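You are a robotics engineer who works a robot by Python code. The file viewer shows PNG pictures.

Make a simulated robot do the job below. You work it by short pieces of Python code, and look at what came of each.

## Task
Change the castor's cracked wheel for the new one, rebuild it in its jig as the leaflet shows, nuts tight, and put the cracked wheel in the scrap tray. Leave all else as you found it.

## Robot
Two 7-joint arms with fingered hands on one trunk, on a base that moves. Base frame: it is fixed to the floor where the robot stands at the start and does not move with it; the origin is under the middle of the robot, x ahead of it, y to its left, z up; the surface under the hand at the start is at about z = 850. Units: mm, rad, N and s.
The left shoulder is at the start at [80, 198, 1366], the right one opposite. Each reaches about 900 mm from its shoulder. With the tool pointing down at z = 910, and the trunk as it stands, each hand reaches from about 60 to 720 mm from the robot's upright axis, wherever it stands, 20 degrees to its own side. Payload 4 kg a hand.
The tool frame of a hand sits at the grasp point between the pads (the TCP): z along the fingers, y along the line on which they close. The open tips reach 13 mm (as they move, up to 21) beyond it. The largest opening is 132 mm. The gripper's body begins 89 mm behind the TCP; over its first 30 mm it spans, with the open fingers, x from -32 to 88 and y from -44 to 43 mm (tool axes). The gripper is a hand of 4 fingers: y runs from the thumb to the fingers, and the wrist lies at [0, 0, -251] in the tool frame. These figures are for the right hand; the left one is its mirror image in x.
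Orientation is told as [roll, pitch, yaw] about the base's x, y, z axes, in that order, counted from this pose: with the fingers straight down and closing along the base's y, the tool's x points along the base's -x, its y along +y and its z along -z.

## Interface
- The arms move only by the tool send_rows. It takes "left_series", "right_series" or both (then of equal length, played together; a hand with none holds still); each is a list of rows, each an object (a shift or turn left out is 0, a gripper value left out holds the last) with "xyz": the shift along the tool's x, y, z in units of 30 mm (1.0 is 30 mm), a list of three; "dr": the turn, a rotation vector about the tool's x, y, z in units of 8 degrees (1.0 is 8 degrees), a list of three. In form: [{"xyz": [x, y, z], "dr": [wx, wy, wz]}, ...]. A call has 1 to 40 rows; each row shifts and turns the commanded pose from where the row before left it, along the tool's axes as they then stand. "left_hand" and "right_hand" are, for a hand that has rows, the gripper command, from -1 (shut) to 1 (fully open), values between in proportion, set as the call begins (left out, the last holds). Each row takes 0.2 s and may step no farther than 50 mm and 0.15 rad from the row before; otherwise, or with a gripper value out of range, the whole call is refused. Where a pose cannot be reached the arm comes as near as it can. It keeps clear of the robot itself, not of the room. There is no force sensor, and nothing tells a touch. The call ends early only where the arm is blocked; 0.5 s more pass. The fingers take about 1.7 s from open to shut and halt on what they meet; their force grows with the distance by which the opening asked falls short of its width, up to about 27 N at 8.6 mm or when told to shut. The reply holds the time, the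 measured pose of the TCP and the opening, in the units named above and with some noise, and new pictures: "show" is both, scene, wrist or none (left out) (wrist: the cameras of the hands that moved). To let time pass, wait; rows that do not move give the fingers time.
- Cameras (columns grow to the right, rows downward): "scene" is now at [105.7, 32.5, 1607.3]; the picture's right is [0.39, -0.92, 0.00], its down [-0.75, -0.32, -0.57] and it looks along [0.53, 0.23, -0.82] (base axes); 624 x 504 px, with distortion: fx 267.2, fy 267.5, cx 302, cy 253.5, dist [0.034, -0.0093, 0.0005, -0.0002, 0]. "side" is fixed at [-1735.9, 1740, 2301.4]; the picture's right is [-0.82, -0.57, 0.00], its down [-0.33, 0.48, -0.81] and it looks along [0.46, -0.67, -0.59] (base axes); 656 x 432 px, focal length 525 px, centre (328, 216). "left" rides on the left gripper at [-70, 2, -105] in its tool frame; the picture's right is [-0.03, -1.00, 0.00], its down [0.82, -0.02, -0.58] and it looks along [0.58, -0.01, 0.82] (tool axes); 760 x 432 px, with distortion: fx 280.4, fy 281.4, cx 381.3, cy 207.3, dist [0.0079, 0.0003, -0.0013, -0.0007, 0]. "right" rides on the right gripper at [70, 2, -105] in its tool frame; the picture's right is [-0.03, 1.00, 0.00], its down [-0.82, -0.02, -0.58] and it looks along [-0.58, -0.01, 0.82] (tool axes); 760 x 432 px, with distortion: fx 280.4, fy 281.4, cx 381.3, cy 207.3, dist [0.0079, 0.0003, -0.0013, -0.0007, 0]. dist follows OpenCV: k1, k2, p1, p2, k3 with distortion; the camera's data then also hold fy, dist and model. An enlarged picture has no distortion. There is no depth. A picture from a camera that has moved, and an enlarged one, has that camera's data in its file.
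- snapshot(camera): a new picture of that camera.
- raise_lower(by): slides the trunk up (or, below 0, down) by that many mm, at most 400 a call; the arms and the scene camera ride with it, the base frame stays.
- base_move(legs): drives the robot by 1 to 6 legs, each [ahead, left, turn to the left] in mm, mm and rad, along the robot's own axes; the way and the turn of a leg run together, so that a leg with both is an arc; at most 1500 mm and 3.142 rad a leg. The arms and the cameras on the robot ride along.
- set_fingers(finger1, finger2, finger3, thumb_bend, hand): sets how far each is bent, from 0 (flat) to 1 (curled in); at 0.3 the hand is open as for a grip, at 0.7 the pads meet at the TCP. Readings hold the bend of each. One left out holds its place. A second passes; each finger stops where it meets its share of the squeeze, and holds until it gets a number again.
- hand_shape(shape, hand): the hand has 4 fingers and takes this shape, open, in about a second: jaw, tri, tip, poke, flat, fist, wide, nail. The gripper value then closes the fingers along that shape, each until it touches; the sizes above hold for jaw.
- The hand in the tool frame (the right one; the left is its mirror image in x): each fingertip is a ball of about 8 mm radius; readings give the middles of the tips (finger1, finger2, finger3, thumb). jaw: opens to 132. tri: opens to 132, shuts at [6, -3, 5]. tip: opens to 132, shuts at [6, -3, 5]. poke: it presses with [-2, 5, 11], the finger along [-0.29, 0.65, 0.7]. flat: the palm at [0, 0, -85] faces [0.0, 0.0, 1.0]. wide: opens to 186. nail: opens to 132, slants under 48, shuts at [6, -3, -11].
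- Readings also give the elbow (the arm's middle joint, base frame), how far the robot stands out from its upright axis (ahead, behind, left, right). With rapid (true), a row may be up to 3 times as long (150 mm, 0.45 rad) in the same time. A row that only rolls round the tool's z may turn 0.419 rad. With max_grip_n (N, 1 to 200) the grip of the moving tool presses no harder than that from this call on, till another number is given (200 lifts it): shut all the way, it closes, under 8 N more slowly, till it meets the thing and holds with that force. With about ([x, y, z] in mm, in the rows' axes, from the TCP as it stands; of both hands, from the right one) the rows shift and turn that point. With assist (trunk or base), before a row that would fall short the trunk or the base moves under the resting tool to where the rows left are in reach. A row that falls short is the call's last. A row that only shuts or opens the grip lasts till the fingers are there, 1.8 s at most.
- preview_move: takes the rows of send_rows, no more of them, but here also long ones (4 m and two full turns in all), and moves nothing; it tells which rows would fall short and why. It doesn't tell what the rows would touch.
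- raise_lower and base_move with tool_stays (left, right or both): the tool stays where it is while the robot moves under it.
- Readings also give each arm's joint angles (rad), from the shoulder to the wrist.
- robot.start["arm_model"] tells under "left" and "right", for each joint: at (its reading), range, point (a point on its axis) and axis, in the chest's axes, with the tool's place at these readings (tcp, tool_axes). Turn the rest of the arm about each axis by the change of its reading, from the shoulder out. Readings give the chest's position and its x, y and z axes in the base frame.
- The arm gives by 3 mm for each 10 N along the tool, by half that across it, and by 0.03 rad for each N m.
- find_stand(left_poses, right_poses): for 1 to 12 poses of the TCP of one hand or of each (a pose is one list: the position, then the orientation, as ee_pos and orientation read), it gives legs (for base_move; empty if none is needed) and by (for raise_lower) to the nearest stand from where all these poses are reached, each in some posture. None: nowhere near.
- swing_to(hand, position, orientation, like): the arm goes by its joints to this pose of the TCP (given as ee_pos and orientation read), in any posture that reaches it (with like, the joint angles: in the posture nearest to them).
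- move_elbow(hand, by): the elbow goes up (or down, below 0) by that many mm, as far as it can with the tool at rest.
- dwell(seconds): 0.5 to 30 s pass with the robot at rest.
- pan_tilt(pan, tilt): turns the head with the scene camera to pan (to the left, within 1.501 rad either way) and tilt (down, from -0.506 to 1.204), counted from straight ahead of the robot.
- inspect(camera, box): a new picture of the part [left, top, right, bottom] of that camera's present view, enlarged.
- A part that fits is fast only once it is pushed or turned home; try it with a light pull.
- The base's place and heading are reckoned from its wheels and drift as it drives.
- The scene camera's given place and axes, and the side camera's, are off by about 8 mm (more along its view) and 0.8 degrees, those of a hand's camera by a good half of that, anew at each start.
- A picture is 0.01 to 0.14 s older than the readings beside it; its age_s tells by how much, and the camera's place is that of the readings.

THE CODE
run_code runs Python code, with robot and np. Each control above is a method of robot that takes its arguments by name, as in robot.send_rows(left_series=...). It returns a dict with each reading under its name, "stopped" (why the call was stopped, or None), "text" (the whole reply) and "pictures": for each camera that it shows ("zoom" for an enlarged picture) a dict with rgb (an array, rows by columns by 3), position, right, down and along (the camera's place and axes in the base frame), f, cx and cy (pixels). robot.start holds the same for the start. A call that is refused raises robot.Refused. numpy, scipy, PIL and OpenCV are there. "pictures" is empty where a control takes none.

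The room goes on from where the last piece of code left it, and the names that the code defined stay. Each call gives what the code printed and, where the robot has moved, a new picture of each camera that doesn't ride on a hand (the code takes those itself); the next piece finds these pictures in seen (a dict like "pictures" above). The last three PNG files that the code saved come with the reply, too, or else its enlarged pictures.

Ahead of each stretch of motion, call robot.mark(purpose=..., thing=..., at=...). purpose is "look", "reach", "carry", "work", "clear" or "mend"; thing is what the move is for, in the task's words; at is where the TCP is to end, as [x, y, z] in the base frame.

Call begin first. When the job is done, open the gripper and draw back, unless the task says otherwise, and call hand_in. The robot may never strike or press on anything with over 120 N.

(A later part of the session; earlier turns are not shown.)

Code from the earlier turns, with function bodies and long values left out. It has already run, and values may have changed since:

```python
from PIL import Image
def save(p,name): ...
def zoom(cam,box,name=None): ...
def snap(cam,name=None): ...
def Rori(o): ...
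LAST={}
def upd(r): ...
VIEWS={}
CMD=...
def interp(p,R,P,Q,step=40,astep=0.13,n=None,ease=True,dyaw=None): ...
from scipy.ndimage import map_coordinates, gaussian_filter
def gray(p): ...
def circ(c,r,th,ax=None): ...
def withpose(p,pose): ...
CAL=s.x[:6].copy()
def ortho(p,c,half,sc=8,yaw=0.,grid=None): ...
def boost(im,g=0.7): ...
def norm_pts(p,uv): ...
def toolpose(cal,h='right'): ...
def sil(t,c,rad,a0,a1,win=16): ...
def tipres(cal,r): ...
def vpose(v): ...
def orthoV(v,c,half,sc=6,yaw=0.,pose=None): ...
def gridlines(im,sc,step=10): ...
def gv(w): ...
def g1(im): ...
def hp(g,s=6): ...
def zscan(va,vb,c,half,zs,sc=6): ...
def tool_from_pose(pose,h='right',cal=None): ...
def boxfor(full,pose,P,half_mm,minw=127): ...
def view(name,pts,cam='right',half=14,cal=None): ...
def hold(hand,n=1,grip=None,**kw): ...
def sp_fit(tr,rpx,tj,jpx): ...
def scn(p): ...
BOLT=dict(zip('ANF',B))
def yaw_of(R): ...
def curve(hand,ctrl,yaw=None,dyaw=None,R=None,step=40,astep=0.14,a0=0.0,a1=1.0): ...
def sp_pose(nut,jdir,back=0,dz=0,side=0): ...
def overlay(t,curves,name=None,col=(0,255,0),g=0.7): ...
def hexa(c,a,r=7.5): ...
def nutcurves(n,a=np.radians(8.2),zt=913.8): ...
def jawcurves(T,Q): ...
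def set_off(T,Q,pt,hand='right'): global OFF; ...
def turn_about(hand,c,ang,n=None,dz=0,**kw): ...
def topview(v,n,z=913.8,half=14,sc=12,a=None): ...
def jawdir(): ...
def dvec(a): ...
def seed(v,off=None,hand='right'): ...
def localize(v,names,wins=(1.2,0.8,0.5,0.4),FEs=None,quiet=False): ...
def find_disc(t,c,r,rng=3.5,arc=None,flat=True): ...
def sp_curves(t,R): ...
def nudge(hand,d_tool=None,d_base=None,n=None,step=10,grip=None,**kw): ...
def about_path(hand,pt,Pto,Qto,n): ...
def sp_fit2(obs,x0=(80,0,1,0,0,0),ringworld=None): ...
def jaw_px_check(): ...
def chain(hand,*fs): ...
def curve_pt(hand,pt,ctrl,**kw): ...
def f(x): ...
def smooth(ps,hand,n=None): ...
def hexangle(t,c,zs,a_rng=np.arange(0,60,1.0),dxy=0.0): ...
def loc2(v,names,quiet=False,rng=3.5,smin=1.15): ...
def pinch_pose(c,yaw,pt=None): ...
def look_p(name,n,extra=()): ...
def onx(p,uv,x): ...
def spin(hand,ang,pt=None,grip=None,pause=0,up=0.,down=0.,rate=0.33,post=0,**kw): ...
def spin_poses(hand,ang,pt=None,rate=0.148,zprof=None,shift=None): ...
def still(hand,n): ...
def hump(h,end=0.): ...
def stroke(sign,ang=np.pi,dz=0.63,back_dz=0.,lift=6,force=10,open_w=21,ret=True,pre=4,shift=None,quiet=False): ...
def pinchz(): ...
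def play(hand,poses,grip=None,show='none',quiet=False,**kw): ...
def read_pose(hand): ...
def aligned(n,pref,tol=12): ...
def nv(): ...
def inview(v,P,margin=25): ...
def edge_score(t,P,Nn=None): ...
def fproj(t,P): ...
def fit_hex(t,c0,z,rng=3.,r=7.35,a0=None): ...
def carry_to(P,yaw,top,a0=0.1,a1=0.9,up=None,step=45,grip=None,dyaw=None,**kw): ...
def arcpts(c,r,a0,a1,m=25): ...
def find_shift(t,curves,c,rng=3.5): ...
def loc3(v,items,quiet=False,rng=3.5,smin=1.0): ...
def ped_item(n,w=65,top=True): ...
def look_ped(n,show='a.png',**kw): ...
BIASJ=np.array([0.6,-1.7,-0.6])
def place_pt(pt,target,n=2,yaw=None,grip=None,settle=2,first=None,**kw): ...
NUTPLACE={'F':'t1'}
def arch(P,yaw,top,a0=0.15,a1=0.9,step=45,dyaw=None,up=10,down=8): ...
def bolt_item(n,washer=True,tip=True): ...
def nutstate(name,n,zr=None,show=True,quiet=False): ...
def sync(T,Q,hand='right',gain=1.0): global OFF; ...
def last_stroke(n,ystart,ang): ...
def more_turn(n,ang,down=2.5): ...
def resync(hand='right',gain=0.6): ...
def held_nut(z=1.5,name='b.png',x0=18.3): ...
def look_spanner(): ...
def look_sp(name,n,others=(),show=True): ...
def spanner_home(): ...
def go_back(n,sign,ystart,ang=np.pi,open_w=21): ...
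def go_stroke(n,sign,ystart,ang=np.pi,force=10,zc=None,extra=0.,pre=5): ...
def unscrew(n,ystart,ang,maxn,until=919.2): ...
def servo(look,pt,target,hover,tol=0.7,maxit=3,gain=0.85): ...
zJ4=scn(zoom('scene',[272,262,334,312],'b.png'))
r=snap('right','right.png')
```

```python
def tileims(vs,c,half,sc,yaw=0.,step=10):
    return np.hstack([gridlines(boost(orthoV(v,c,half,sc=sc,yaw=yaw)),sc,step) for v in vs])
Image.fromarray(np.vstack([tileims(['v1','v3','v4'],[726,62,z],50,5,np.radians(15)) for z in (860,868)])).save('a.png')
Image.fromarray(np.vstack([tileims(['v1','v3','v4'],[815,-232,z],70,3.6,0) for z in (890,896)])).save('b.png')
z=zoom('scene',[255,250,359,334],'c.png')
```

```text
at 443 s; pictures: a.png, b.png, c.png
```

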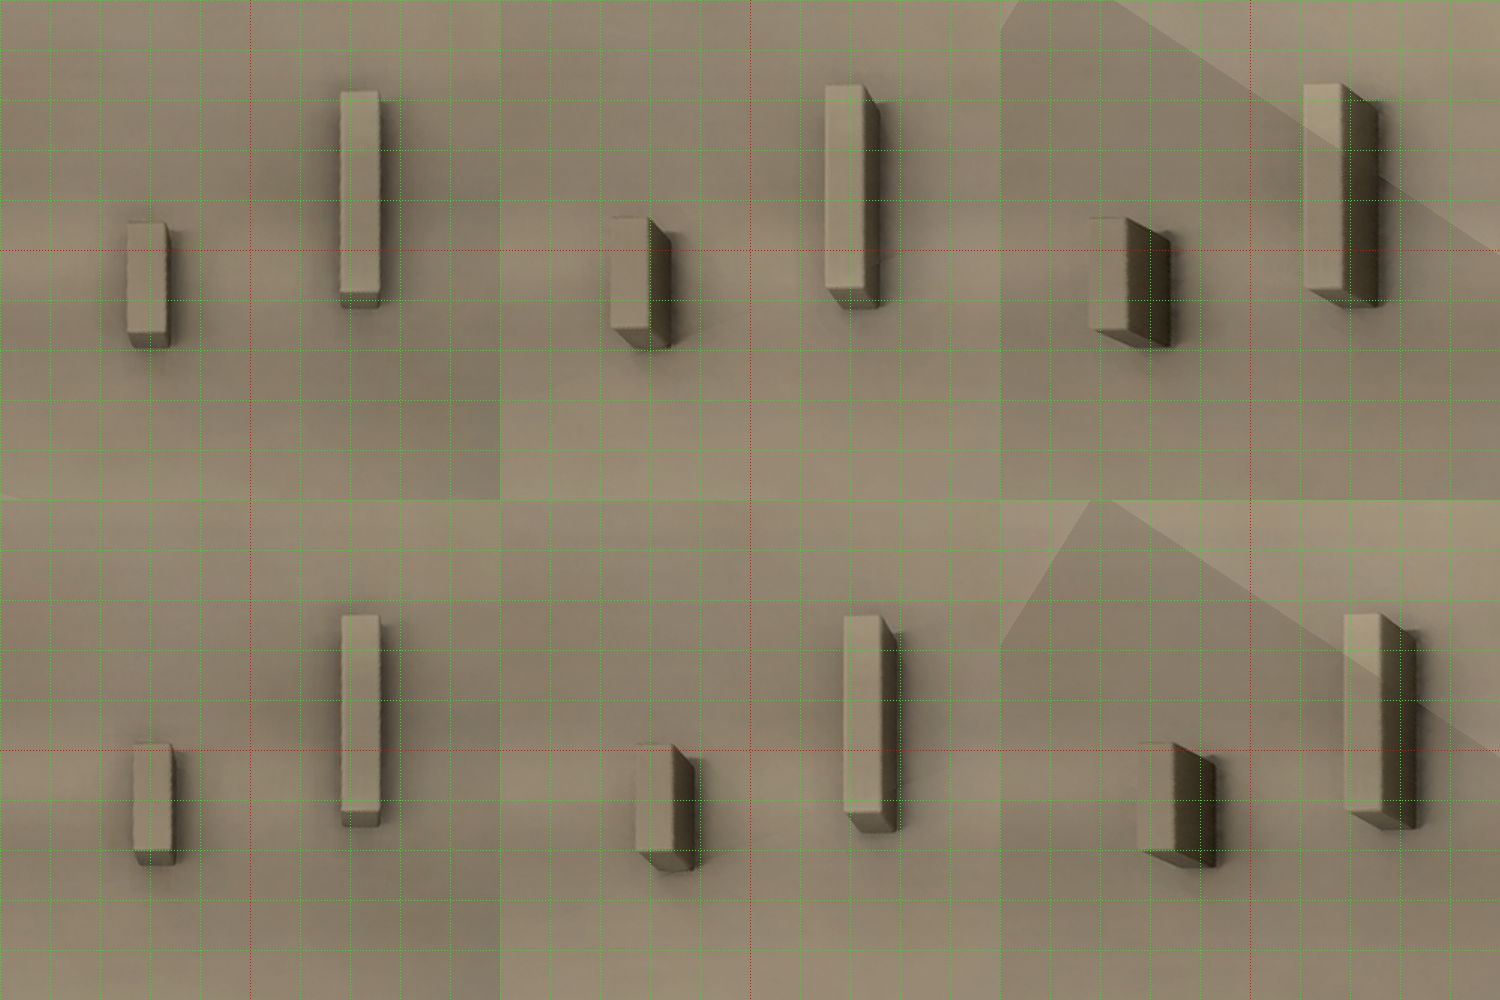

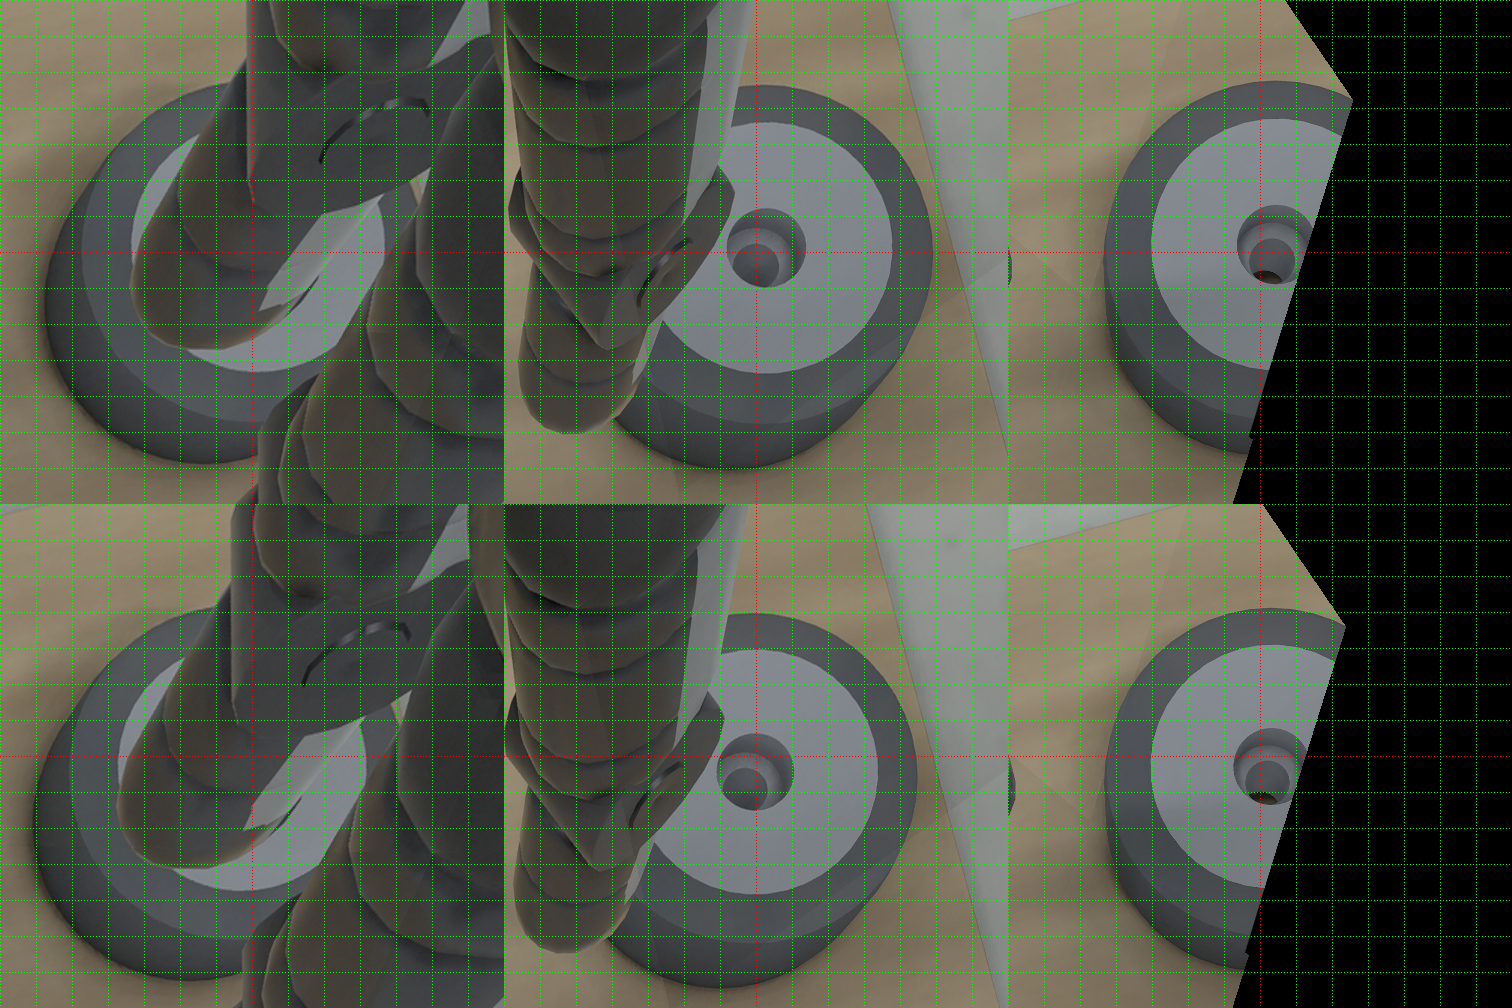

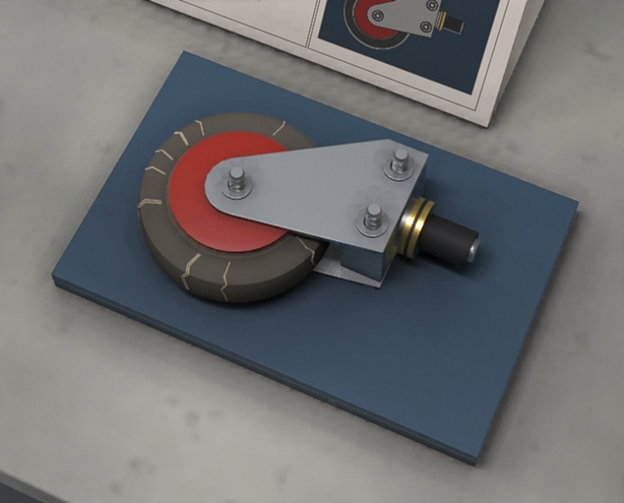

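```python
BIAS=BIASJ
resync(gain=0.6)
E1=dvec(np.radians(-62.5)); E2=dvec(np.radians(27.5)); print(E1,E2)
A0=np.array([526.8,329.9,0]); YP=np.radians(117.5)
H=A0+31*E1+[0,0,942]
robot.mark(purpose='reach',thing='top plate',at=[float(H[0]),float(H[1]),915.])
p=CMD['right'][0]
ps=curve('right',[p+[0,30,45],H+[0,-60,40],H],yaw=YP,step=45)
r=play('right',ps+[ps[-1]]*2,grip=gv(62),max_grip_n=8)
print(r['right_fingertips'],r['right_bend'],r['right_grip_width'])
v=nv(); view(v,[BOLT['A'],BOLT['N'],BOLT['F']],half=22); save(VIEWS[v]['full'],'b.png')
T,Q=loc3(v,[bolt_item(n) for n in 'ANF'],rng=4.5)
Image.fromarray(gridlines(boost(orthoV(v,[*(A0+31*E1)[:2],905.7],70,sc=7,yaw=np.radians(117.5))),7,10)).save('a.png'); print(v)
```

```text
[ 0.46 -0.89  0.  ] [0.89 0.46 0.  ]
t 445.2 r [540.2 305.4 938.9] err [-0.9  3.  -3.1] rot [-1. -0.  0.] w 61.2 j7 -0.436  
[[18.0, 37.9, -2.1], [-18.8, 38.2, -1.4], [-17.4, -38.9, -2.5], [19.2, -38.9, -0.9]] [0.53, 0.53, 0.53, 0.4] 61.2
w152 TCP [540.6  304.76 938.92] off [-0.51  2.36 -3.08] bias [ 1.87 -3.63  0.2 ] res [('bA', 2.5, [1.5, 1.0]), ('bN', 2.0, [-2.8, -3.4]), ('bF', 2.0, [0.1, 0.2])]
w152
at 445 s; pictures: scene, side, b.png, a.png
```

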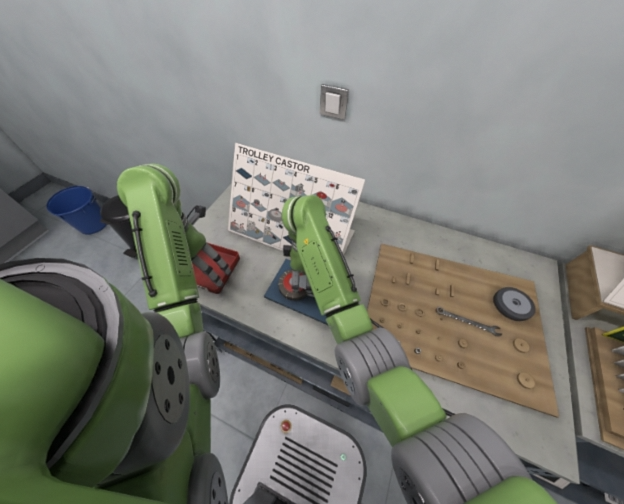

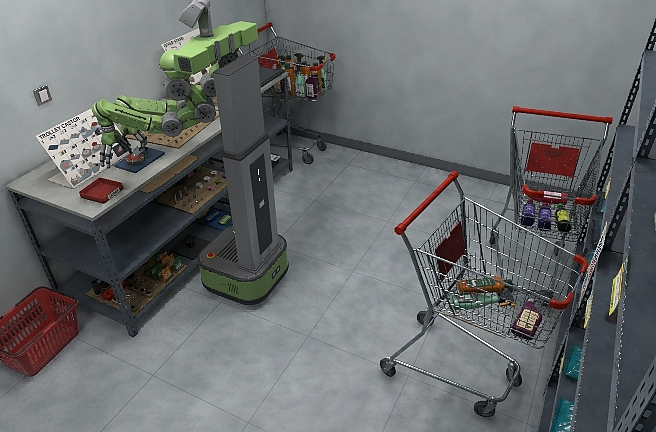

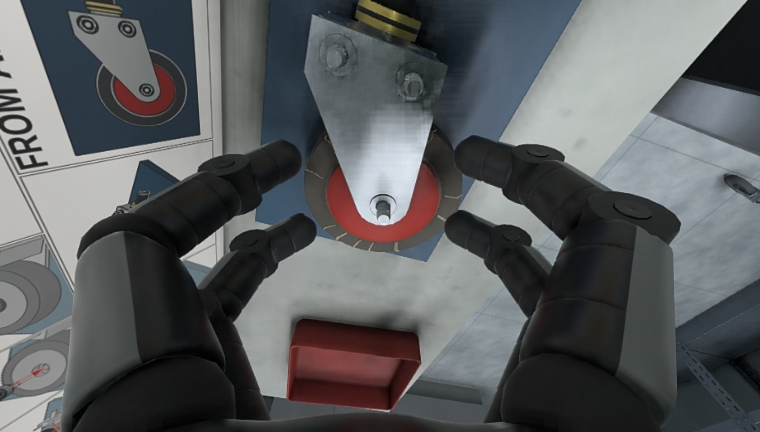

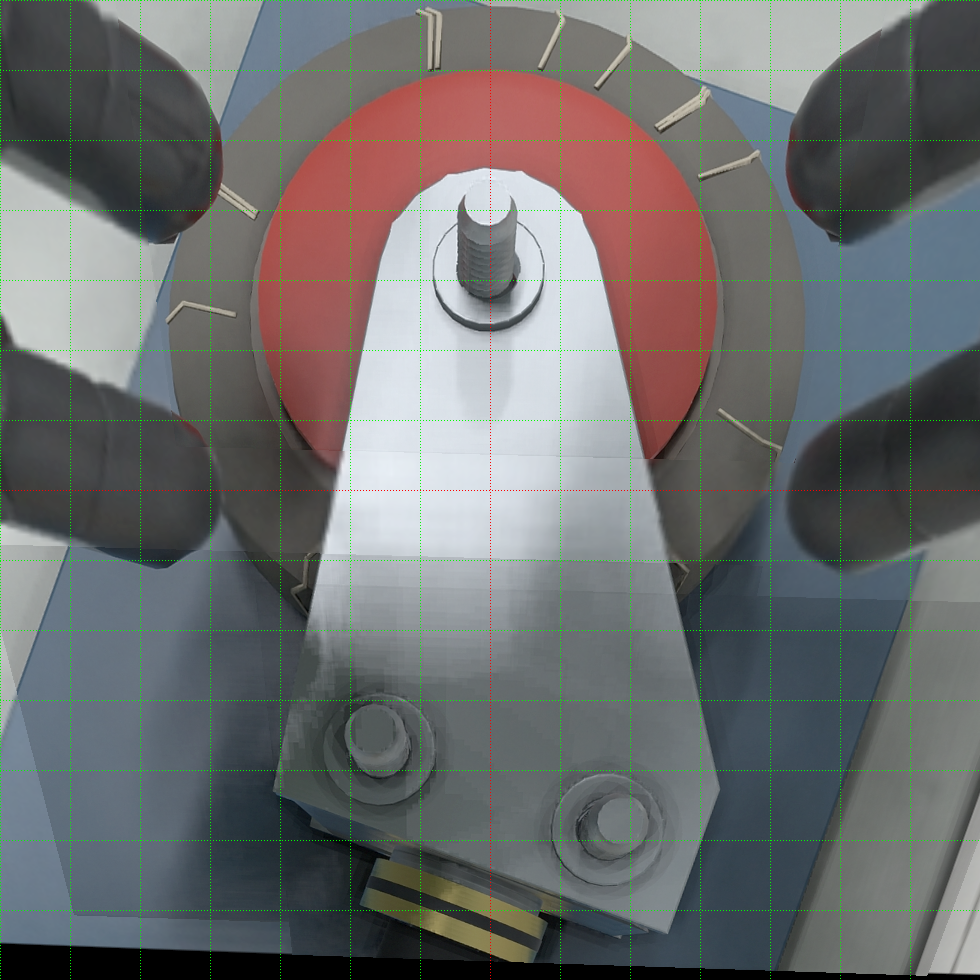

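```python
v=nv(); pts=[BOLT['A'],BOLT['N'],BOLT['F']]+[A0+[0,0,900]+35*dvec(np.radians(a)) for a in (-10,50,117,185,245)]
view(v,pts,half=24); T,Q=loc3(v,[bolt_item(n) for n in 'ANF'],rng=4.5); vP=v
zw=zoom('right',[290,110,480,260]); tw=withpose(zw,vpose(v))
def fitcirc(t,c,rs,zs,arcs):
    th=np.radians(np.concatenate([np.arange(a,b,4.) for a,b in arcs])); g=gray(t).mean(-1); gy,gx=np.gradient(g); out=[]
    for r_ in rs:
        for z_ in zs:
            U=fproj(t,circ([c[0],c[1],z_],r_,th)); U2=fproj(t,circ([c[0],c[1],z_],r_+.2,th)); n=U2-U; n/=np.linalg.norm(n,axis=1)[:,None]
            G=np.abs(map_coordinates(gx,[U[:,1],U[:,0]],order=1)*n[:,0]+map_coordinates(gy,[U[:,1],U[:,0]],order=1)*n[:,1])
            out.append((np.sqrt(np.minimum(G,10)).mean(),r_,z_))
    out.sort(reverse=True); return np.round(out[:4],2)
print(fitcirc(tw,A0,np.arange(31,36,.2),np.arange(897,905,.2),[(-15,250)]))
print(fitcirc(tw,A0,np.arange(42,52,.2),np.arange(890,905,.2),[(-15,250)]))
Image.fromarray(gridlines(boost(orthoV(v,[*A0[:2],900],56,sc=9,yaw=np.radians(117.5))),9,10)).save('a.png')
save(zw,'b.png')
```

```text
w153 TCP [540.63 304.84 938.49] off [-0.49  2.44 -3.51] bias [ 1.89 -3.54 -0.22] res [('bA', 2.5, [1.6, 0.8]), ('bN', 1.9, [-2.2, -2.5]), ('bF', 2.0, [-0.0, 0.2])]
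[[  1.71  34.   899.8 ]
 [  1.69  34.   900.  ]
 [  1.65  34.   900.2 ]
 [  1.62  34.   899.6 ]]
[[  1.81  49.2  894.2 ]
 [  1.81  49.6  893.4 ]
 [  1.8   49.4  894.  ]
 [  1.8   49.4  893.8 ]]
at 445 s; pictures: a.png, b.png
```

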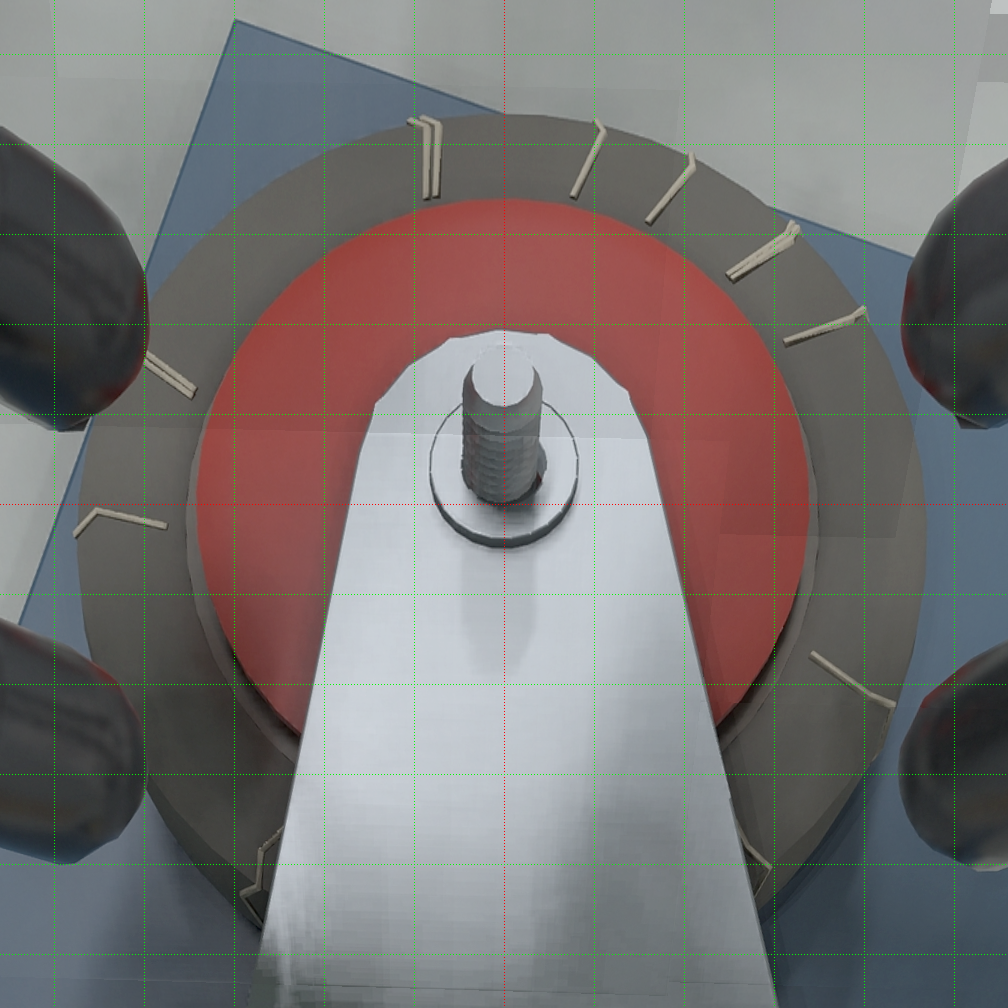

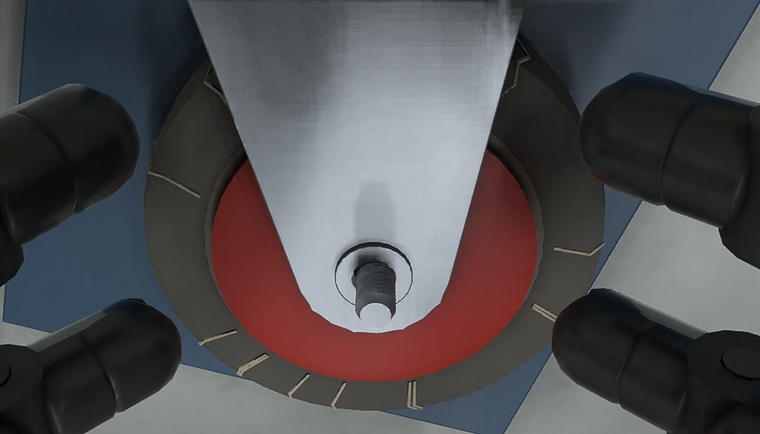

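```python
sync(T,Q,gain=0.8)
GP=A0+48.3*E1+0.7*E2+[0,0,910.2]
robot.mark(purpose='reach',thing='top plate',at=GP.tolist())
upd(robot.hand_shape(shape='jaw',hand='right'))
RP=Rori([0,0,YP])
ps=interp(*CMD['right'],GP+[0,0,9],RP,n=4)
r=play('right',ps+[ps[-1]]*2,grip=gv(69),max_grip_n=6)
print(r['right_fingertips'],r['right_grip_width'])
def look_b(names='ANF',half=20,**kw):
    v=nv(); view(v,[BOLT[n] for n in names],half=half); T,Q=loc3(v,[bolt_item(n,**kw) for n in names],rng=4.5); return v,T,Q
v,T,Q=look_b(); print(T-GP, np.degrees(yaw_of(Q)))
save(VIEWS[v]['full'],'b.png')
```

```text
t 447.9 r [551.5 288.6 921.6] err [1.8 1.2 2.4] rot [ 0. -2.  0.] w 70.0 j7 -0.438  
[[17.4, 42.0, 4.9], [-18.3, 40.6, 4.4], [-18.3, -41.0, 4.6], [19.7, -44.2, 5.7]] 70.0
w154 TCP [551.59 288.45 921.83] off [1.86 1.07 2.63] bias [ 0.89 -2.98 -0.52] res [('bA', 2.7, [0.3, 0.8]), ('bN', 1.8, [-0.8, -0.9]), ('bF', 2.0, [0.5, -0.2])]
[ 1.86  1.07 11.63] 117.52154366160818
at 448 s; pictures: scene, side, b.png
```

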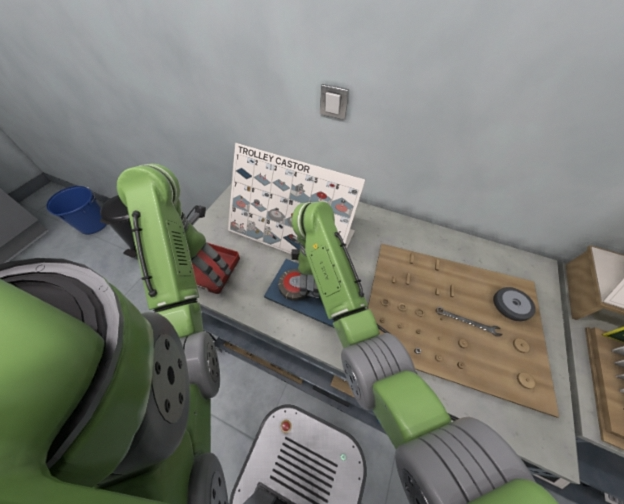

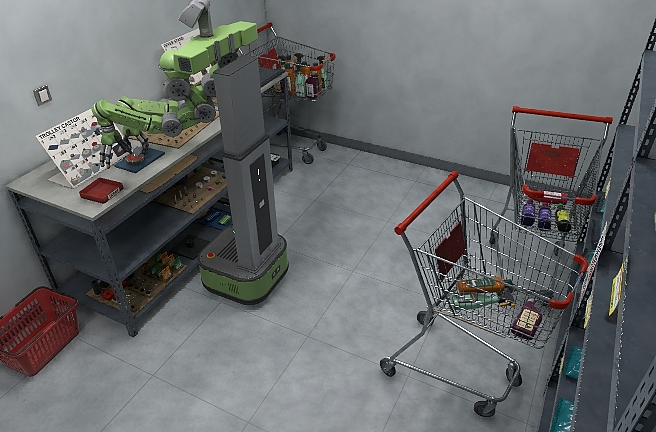

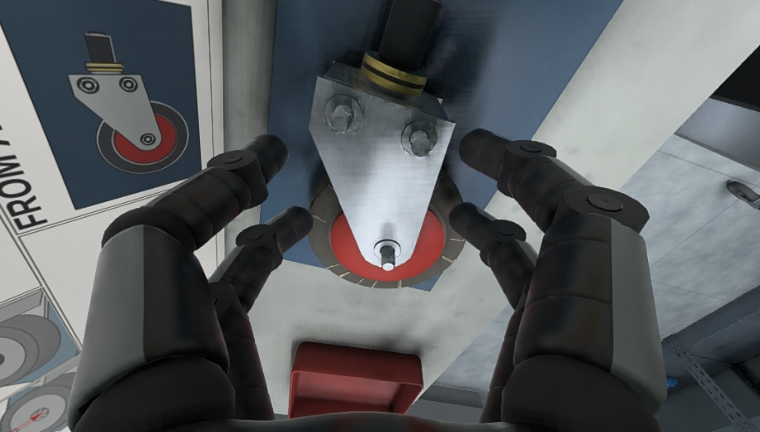

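```python
sync(T,Q,gain=0.85)
ps=interp(*CMD['right'],GP,RP,n=3)
r=play('right',ps+[ps[-1]]*2)
v,T,Q=look_b(); print(T-GP, np.degrees(yaw_of(Q)),r['right_fingertips'])
save(VIEWS[v]['full'],'b.png')
Image.fromarray(gridlines(boost(orthoV(v,[*GP[:2],905.7],60,sc=8,yaw=np.radians(117.5))),8,10)).save('a.png'); print(v)
```

```text
t 449.1 r [548.  286.8 909.3] err [-1.7 -0.6 -0.9] rot [-0. 11.  1.] w 69.4 j7 -0.415  
w155 TCP [548.79 286.27 909.98] off [-0.93 -1.11 -0.22] bias [ 2.82 -3.54 -0.93] res [('bA', 2.6, [0.1, 1.3]), ('bN', 1.8, [-1.7, -0.5]), ('bF', 1.9, [0.9, -1.0])]
[-0.93 -1.11 -0.22] 117.62228237843266 [[17.4, 42.0, 4.9], [-17.9, 42.2, 5.5], [-18.7, -42.2, 5.4], [19.2, -43.0, 6.1]]
w155
at 449 s; pictures: scene, side, b.png, a.png
```

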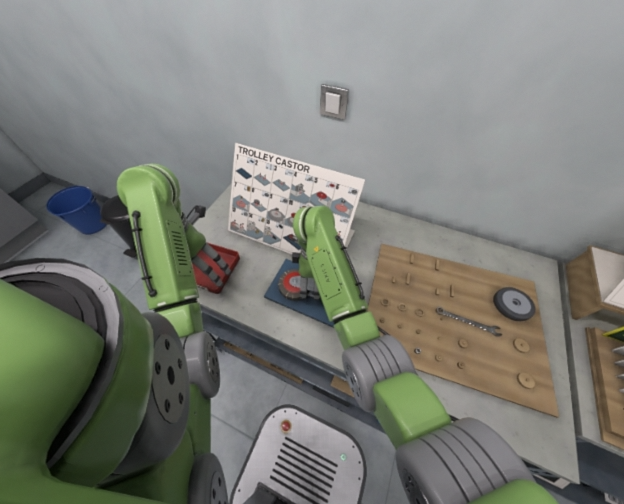

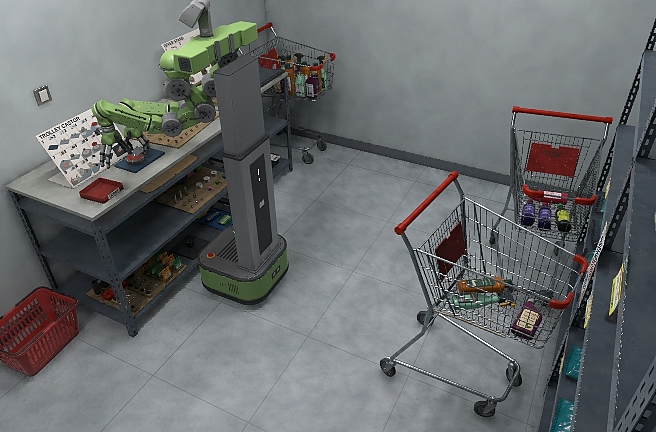

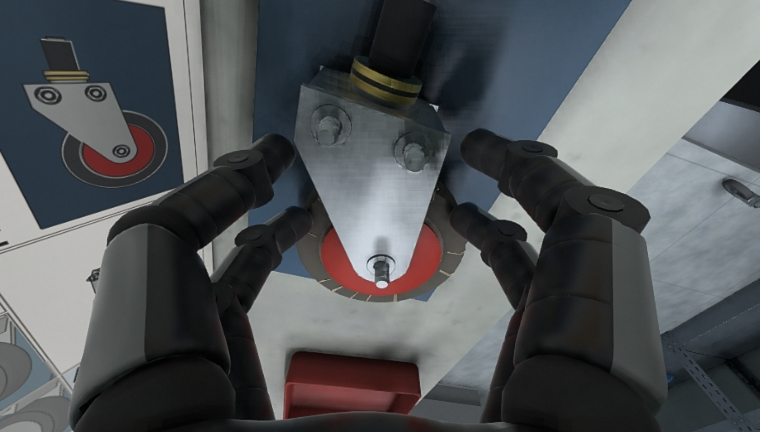

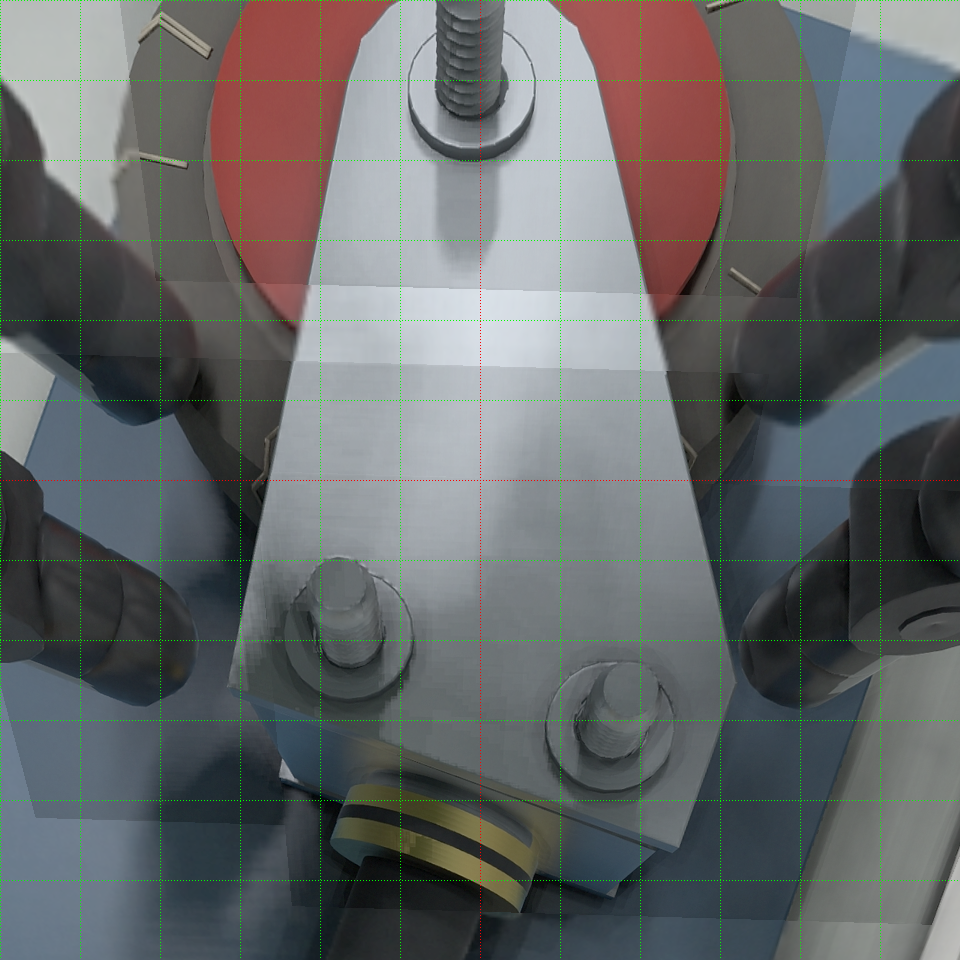

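```python
robot.mark(purpose='reach',thing='top plate',at=GP.tolist())
p,R=CMD['right']; P=p+1.4*E2-1.3*E1
r=play('right',[(P,R)]*2,quiet=True)
r=play('right',[(P,R)]*7,grip=-1,max_grip_n=7)
print(r['right_fingertips'],r['right_bend'])
v,T,Q=look_b(); print(T-GP, np.degrees(yaw_of(Q)))
save(VIEWS[v]['full'],'b.png'); vG=v
Image.fromarray(gridlines(boost(orthoV(v,[*GP[:2],905.7],60,sc=8,yaw=np.radians(117.5))),8,10)).save('a.png'); print(v)
```

```text
t 452.1 r [550.1 292.  918.2] err [-0.3  2.8  8. ] rot [11. -9. 10.] w 37.9 j7 -0.415  
[[17.8, 18.6, -0.3], [-18.1, 22.3, 2.0], [-18.1, -19.9, 3.2], [17.9, -29.3, 6.1]] [0.66, 0.63, 0.63, 0.58]
w156 TCP [544.84 292.09 918.51] off [-5.53  2.91  8.31] bias [-3.33 -3.08 -0.69] res [('bF', 1.1, [0.3, 0.1])]
[-4.88  4.71  8.31] 117.97113419756613
w156
at 454 s; pictures: scene, side, b.png, a.png
```

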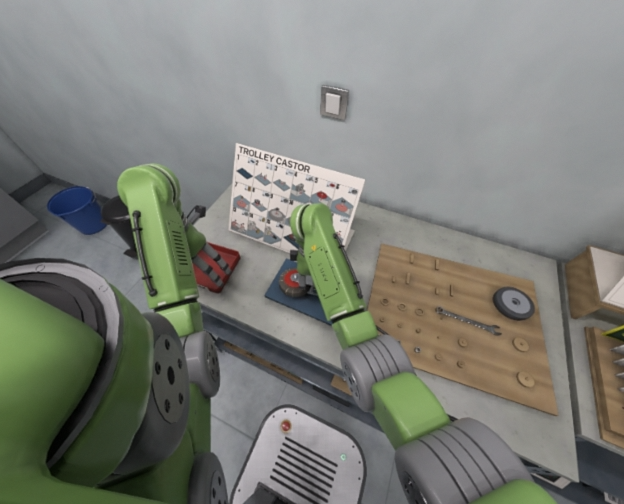

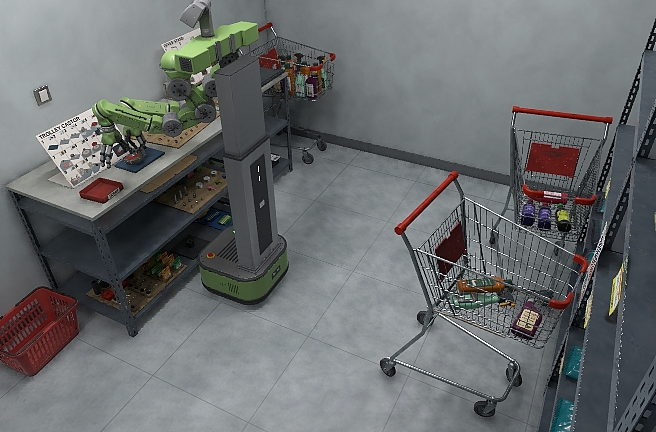

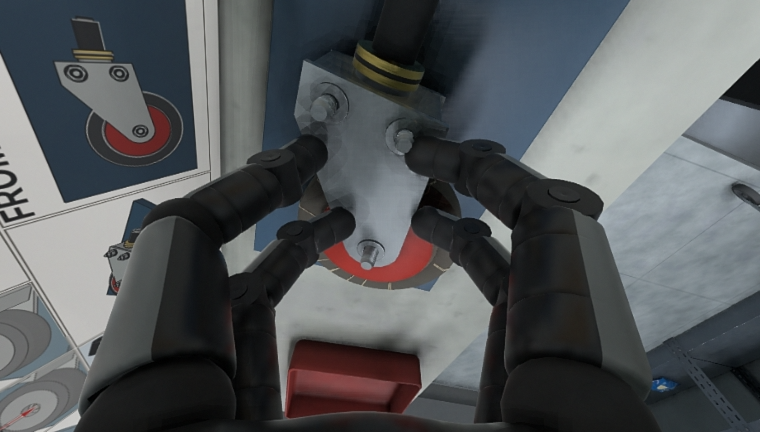

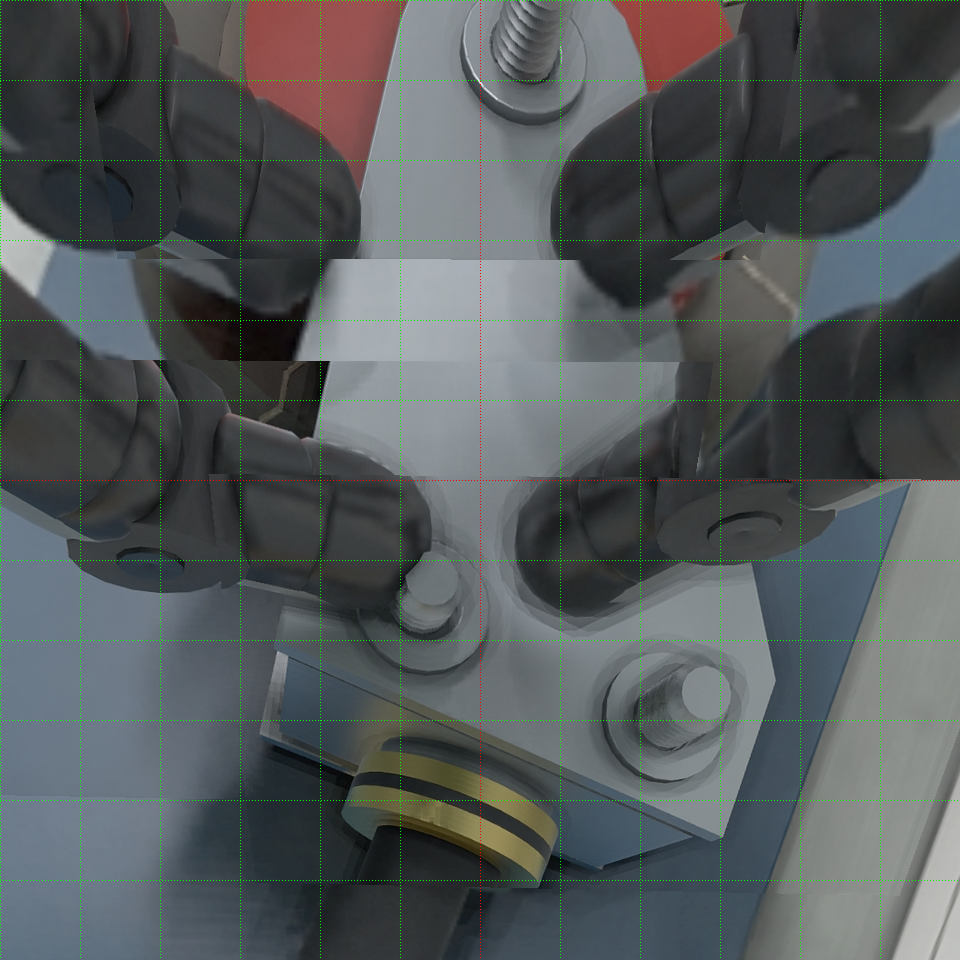

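```python
r=snap('right','a.png')
z=zoom('scene',[255,250,359,334],'b.png')
z=zoom('side',[100,115,200,185],'c.png')
```

```text
at 455 s; pictures: a.png, b.png, c.png
```

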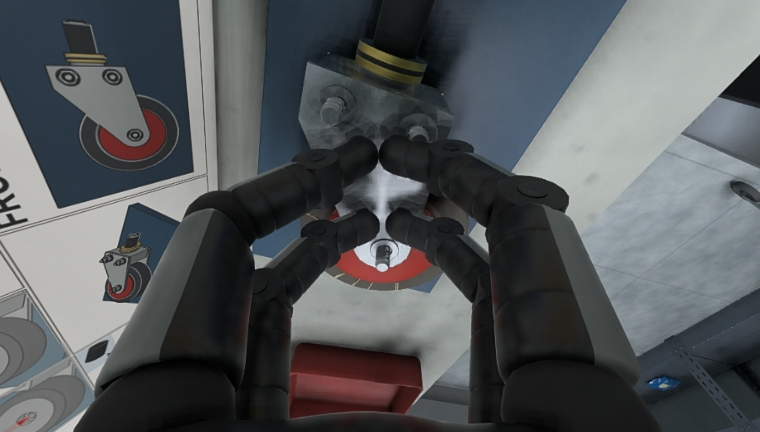

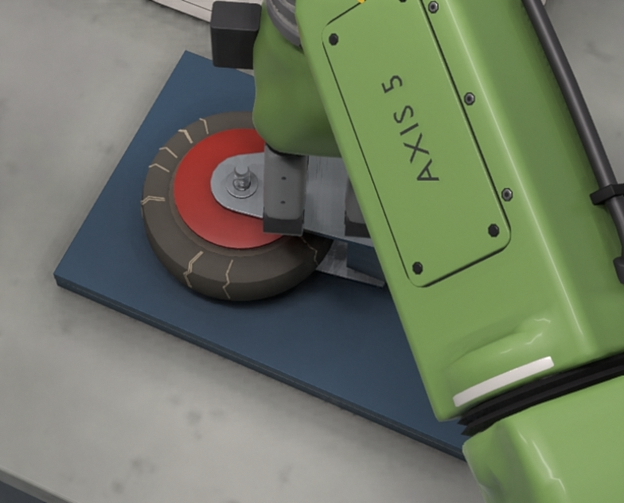

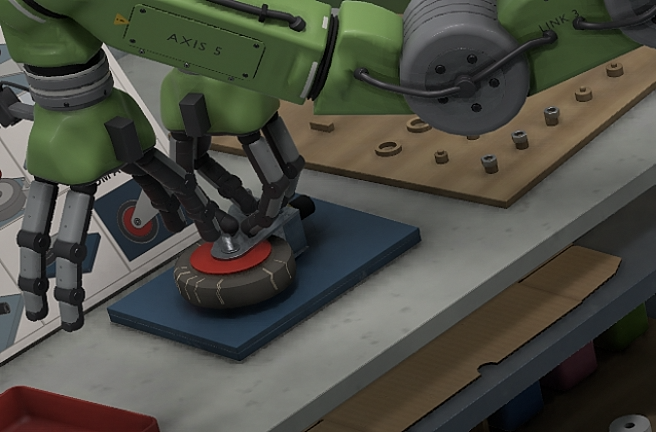

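```python
p,R=CMD['right']
robot.mark(purpose='mend',thing='top plate',at=(p+[0,0,24]).tolist())
r=play('right',[(p+[0,0,dz],R) for dz in (6,12,18,24)],quiet=True)
r=play('right',still('right',3),grip=gv(70))
v,T,Q=look_b(); print(T-GP, np.degrees(yaw_of(Q)))
save(VIEWS[v]['full'],'b.png')
Image.fromarray(gridlines(boost(orthoV(v,[*GP[:2],905.7],70,sc=7,yaw=np.radians(117.5))),7,10)).save('a.png'); print(v)
z=zoom('side',[110,135,170,175],'c.png')
```

```text
t 457.7 r [550.6 287.8 933.9] err [ 0.2 -1.4 -0.3] rot [ 0.  6. -1.] w 69.5 j7 -0.485  
w157 TCP [550.42 287.49 935.17] off [ 0.05 -1.69  0.97] bias [ 2.14 -3.39  0.67] res [('bA', 2.8, [-3.1, 0.0]), ('bN', 2.1, [2.8, 0.8]), ('bF', 2.0, [-0.2, -1.3])]
[ 0.7   0.11 24.97] 117.40113279446352
w157
at 458 s; pictures: scene, side, b.png, a.png, c.png
```

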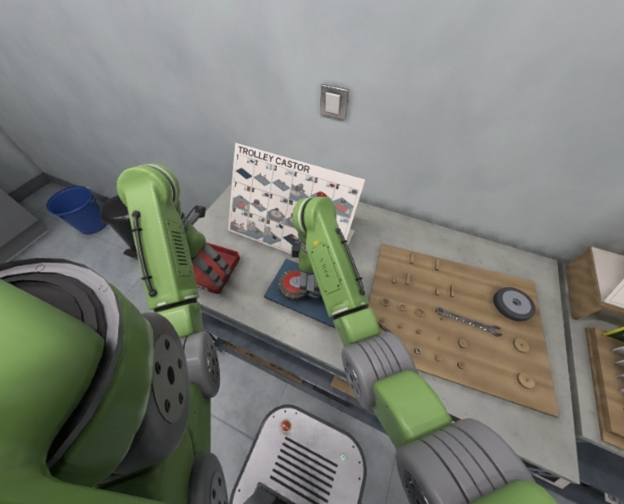

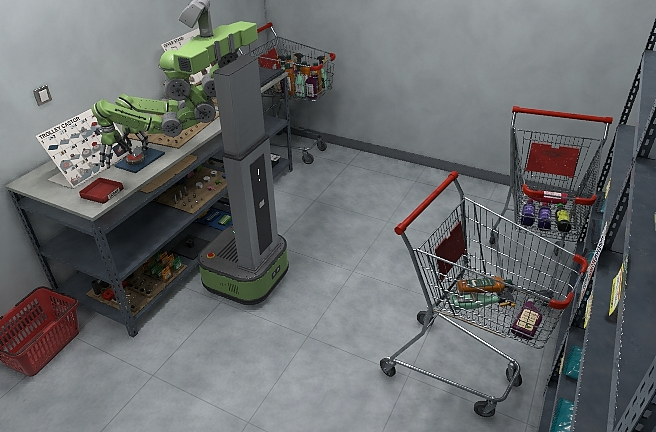

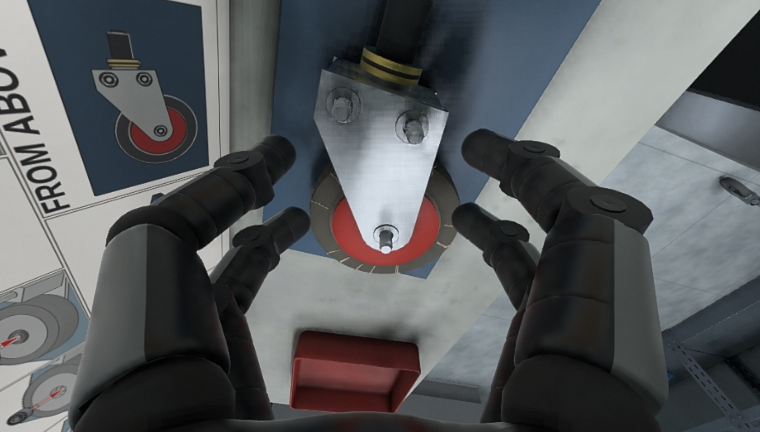

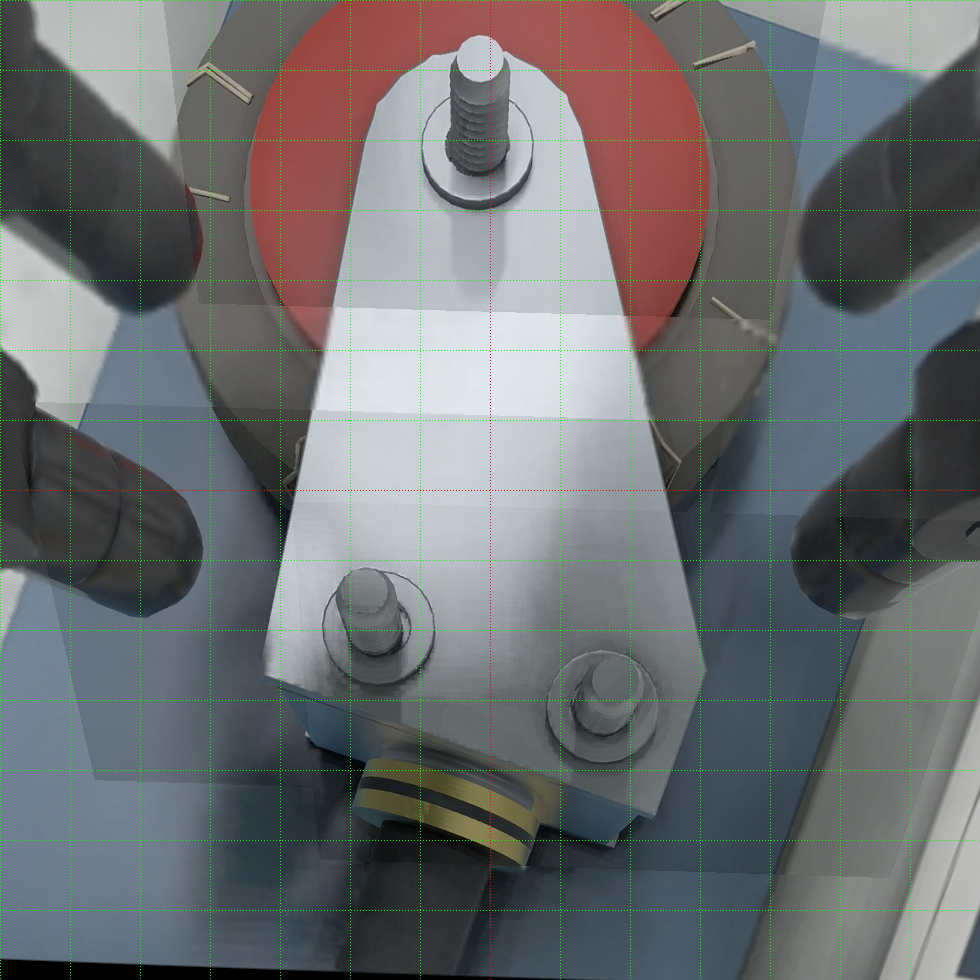

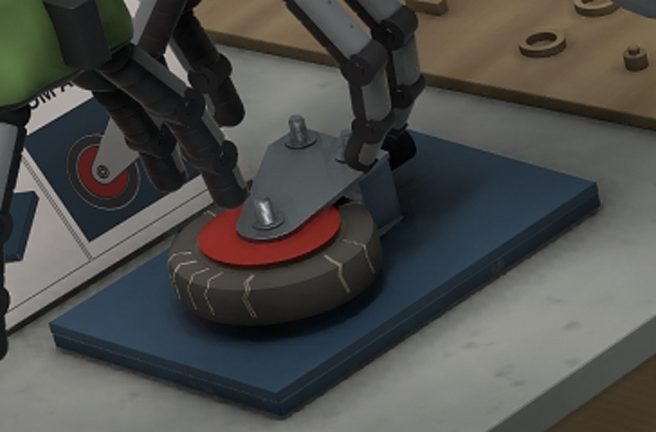

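```python
print(LAST['right_bend'],LAST['right_fingertips'])
def bendfor(y): return 0.3+0.4*(74-y)/66
def tipsvis(name=None):
    """lateral place of the four ball tips in the tool frame, from the hand camera (inner edge of each ball)"""
    zz=zoom('right',[230,95,540,271]); t=withpose(zz,toolpose(CAL)); out=[]; cv=[]
    for tp in LAST['right_fingertips']:
        sg=np.sign(tp[1]); x=18.3*np.sign(tp[0]); best=(-1,)
        for y in np.arange(tp[1]-2.5,tp[1]+2.5,.15):
            for z in np.arange(tp[2]-2.5,tp[2]+2.5,.25):
                c=np.array([x,y,z]); d=c-t['position']; L=np.linalg.norm(d); d/=L
                e1=np.array([0,-sg,0.]); e1-=d*(e1@d); e1/=np.linalg.norm(e1); e2=np.cross(d,e1); e2*=np.sign(e2[2])
                th=np.radians(np.arange(-40,66,7)); P=c+8.4*(np.cos(th)[:,None]*e1+np.sin(th)[:,None]*e2)
                s=edge_score(t,P[None,None])[0].mean()
                if s>best[0]: best=(s,c,P)
        out.append(best[1]); cv.append(best[2])
    if name: overlay(t,cv,name)
    return np.array(out)
print(tipsvis('a.png'))
robot.mark(purpose='mend',thing='top plate',at=GP.tolist())
r=upd(robot.set_fingers(finger1=bendfor(42.5),thumb_bend=bendfor(42.5),finger2=bendfor(35.5),finger3=bendfor(35.5),hand='right'))
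print(bendfor(42.5),bendfor(35.5),r['right_bend'],r['right_fingertips'],r['right_grip_width'],r['right_shape'])
print(tipsvis('b.png'))
```

```text
[0.49, 0.49, 0.49, 0.49] [[17.7, 43.1, 4.7], [-18.4, 43.0, 5.1], [-18.3, -43.3, 5.2], [17.8, -43.1, 5.2]]
[[ 18.3   43.75   5.45]
 [-18.3   43.8    5.35]
 [-18.3  -43.4    4.95]
 [ 18.3  -43.05   5.2 ]]
0.4909090909090909 0.5333333333333333 [0.49, 0.53, 0.53, 0.49] [[17.7, 43.1, 4.7], [-18.3, 36.6, 5.4], [-19.0, -36.5, 5.2], [17.8, -43.1, 5.2]] 70.4 fingers
[[ 18.3   43.45   5.45]
 [-18.3   37.55   5.4 ]
 [-18.3  -37.8    4.95]
 [ 18.3  -43.05   5.2 ]]
at 459 s; pictures: scene, side, a.png, b.png
```

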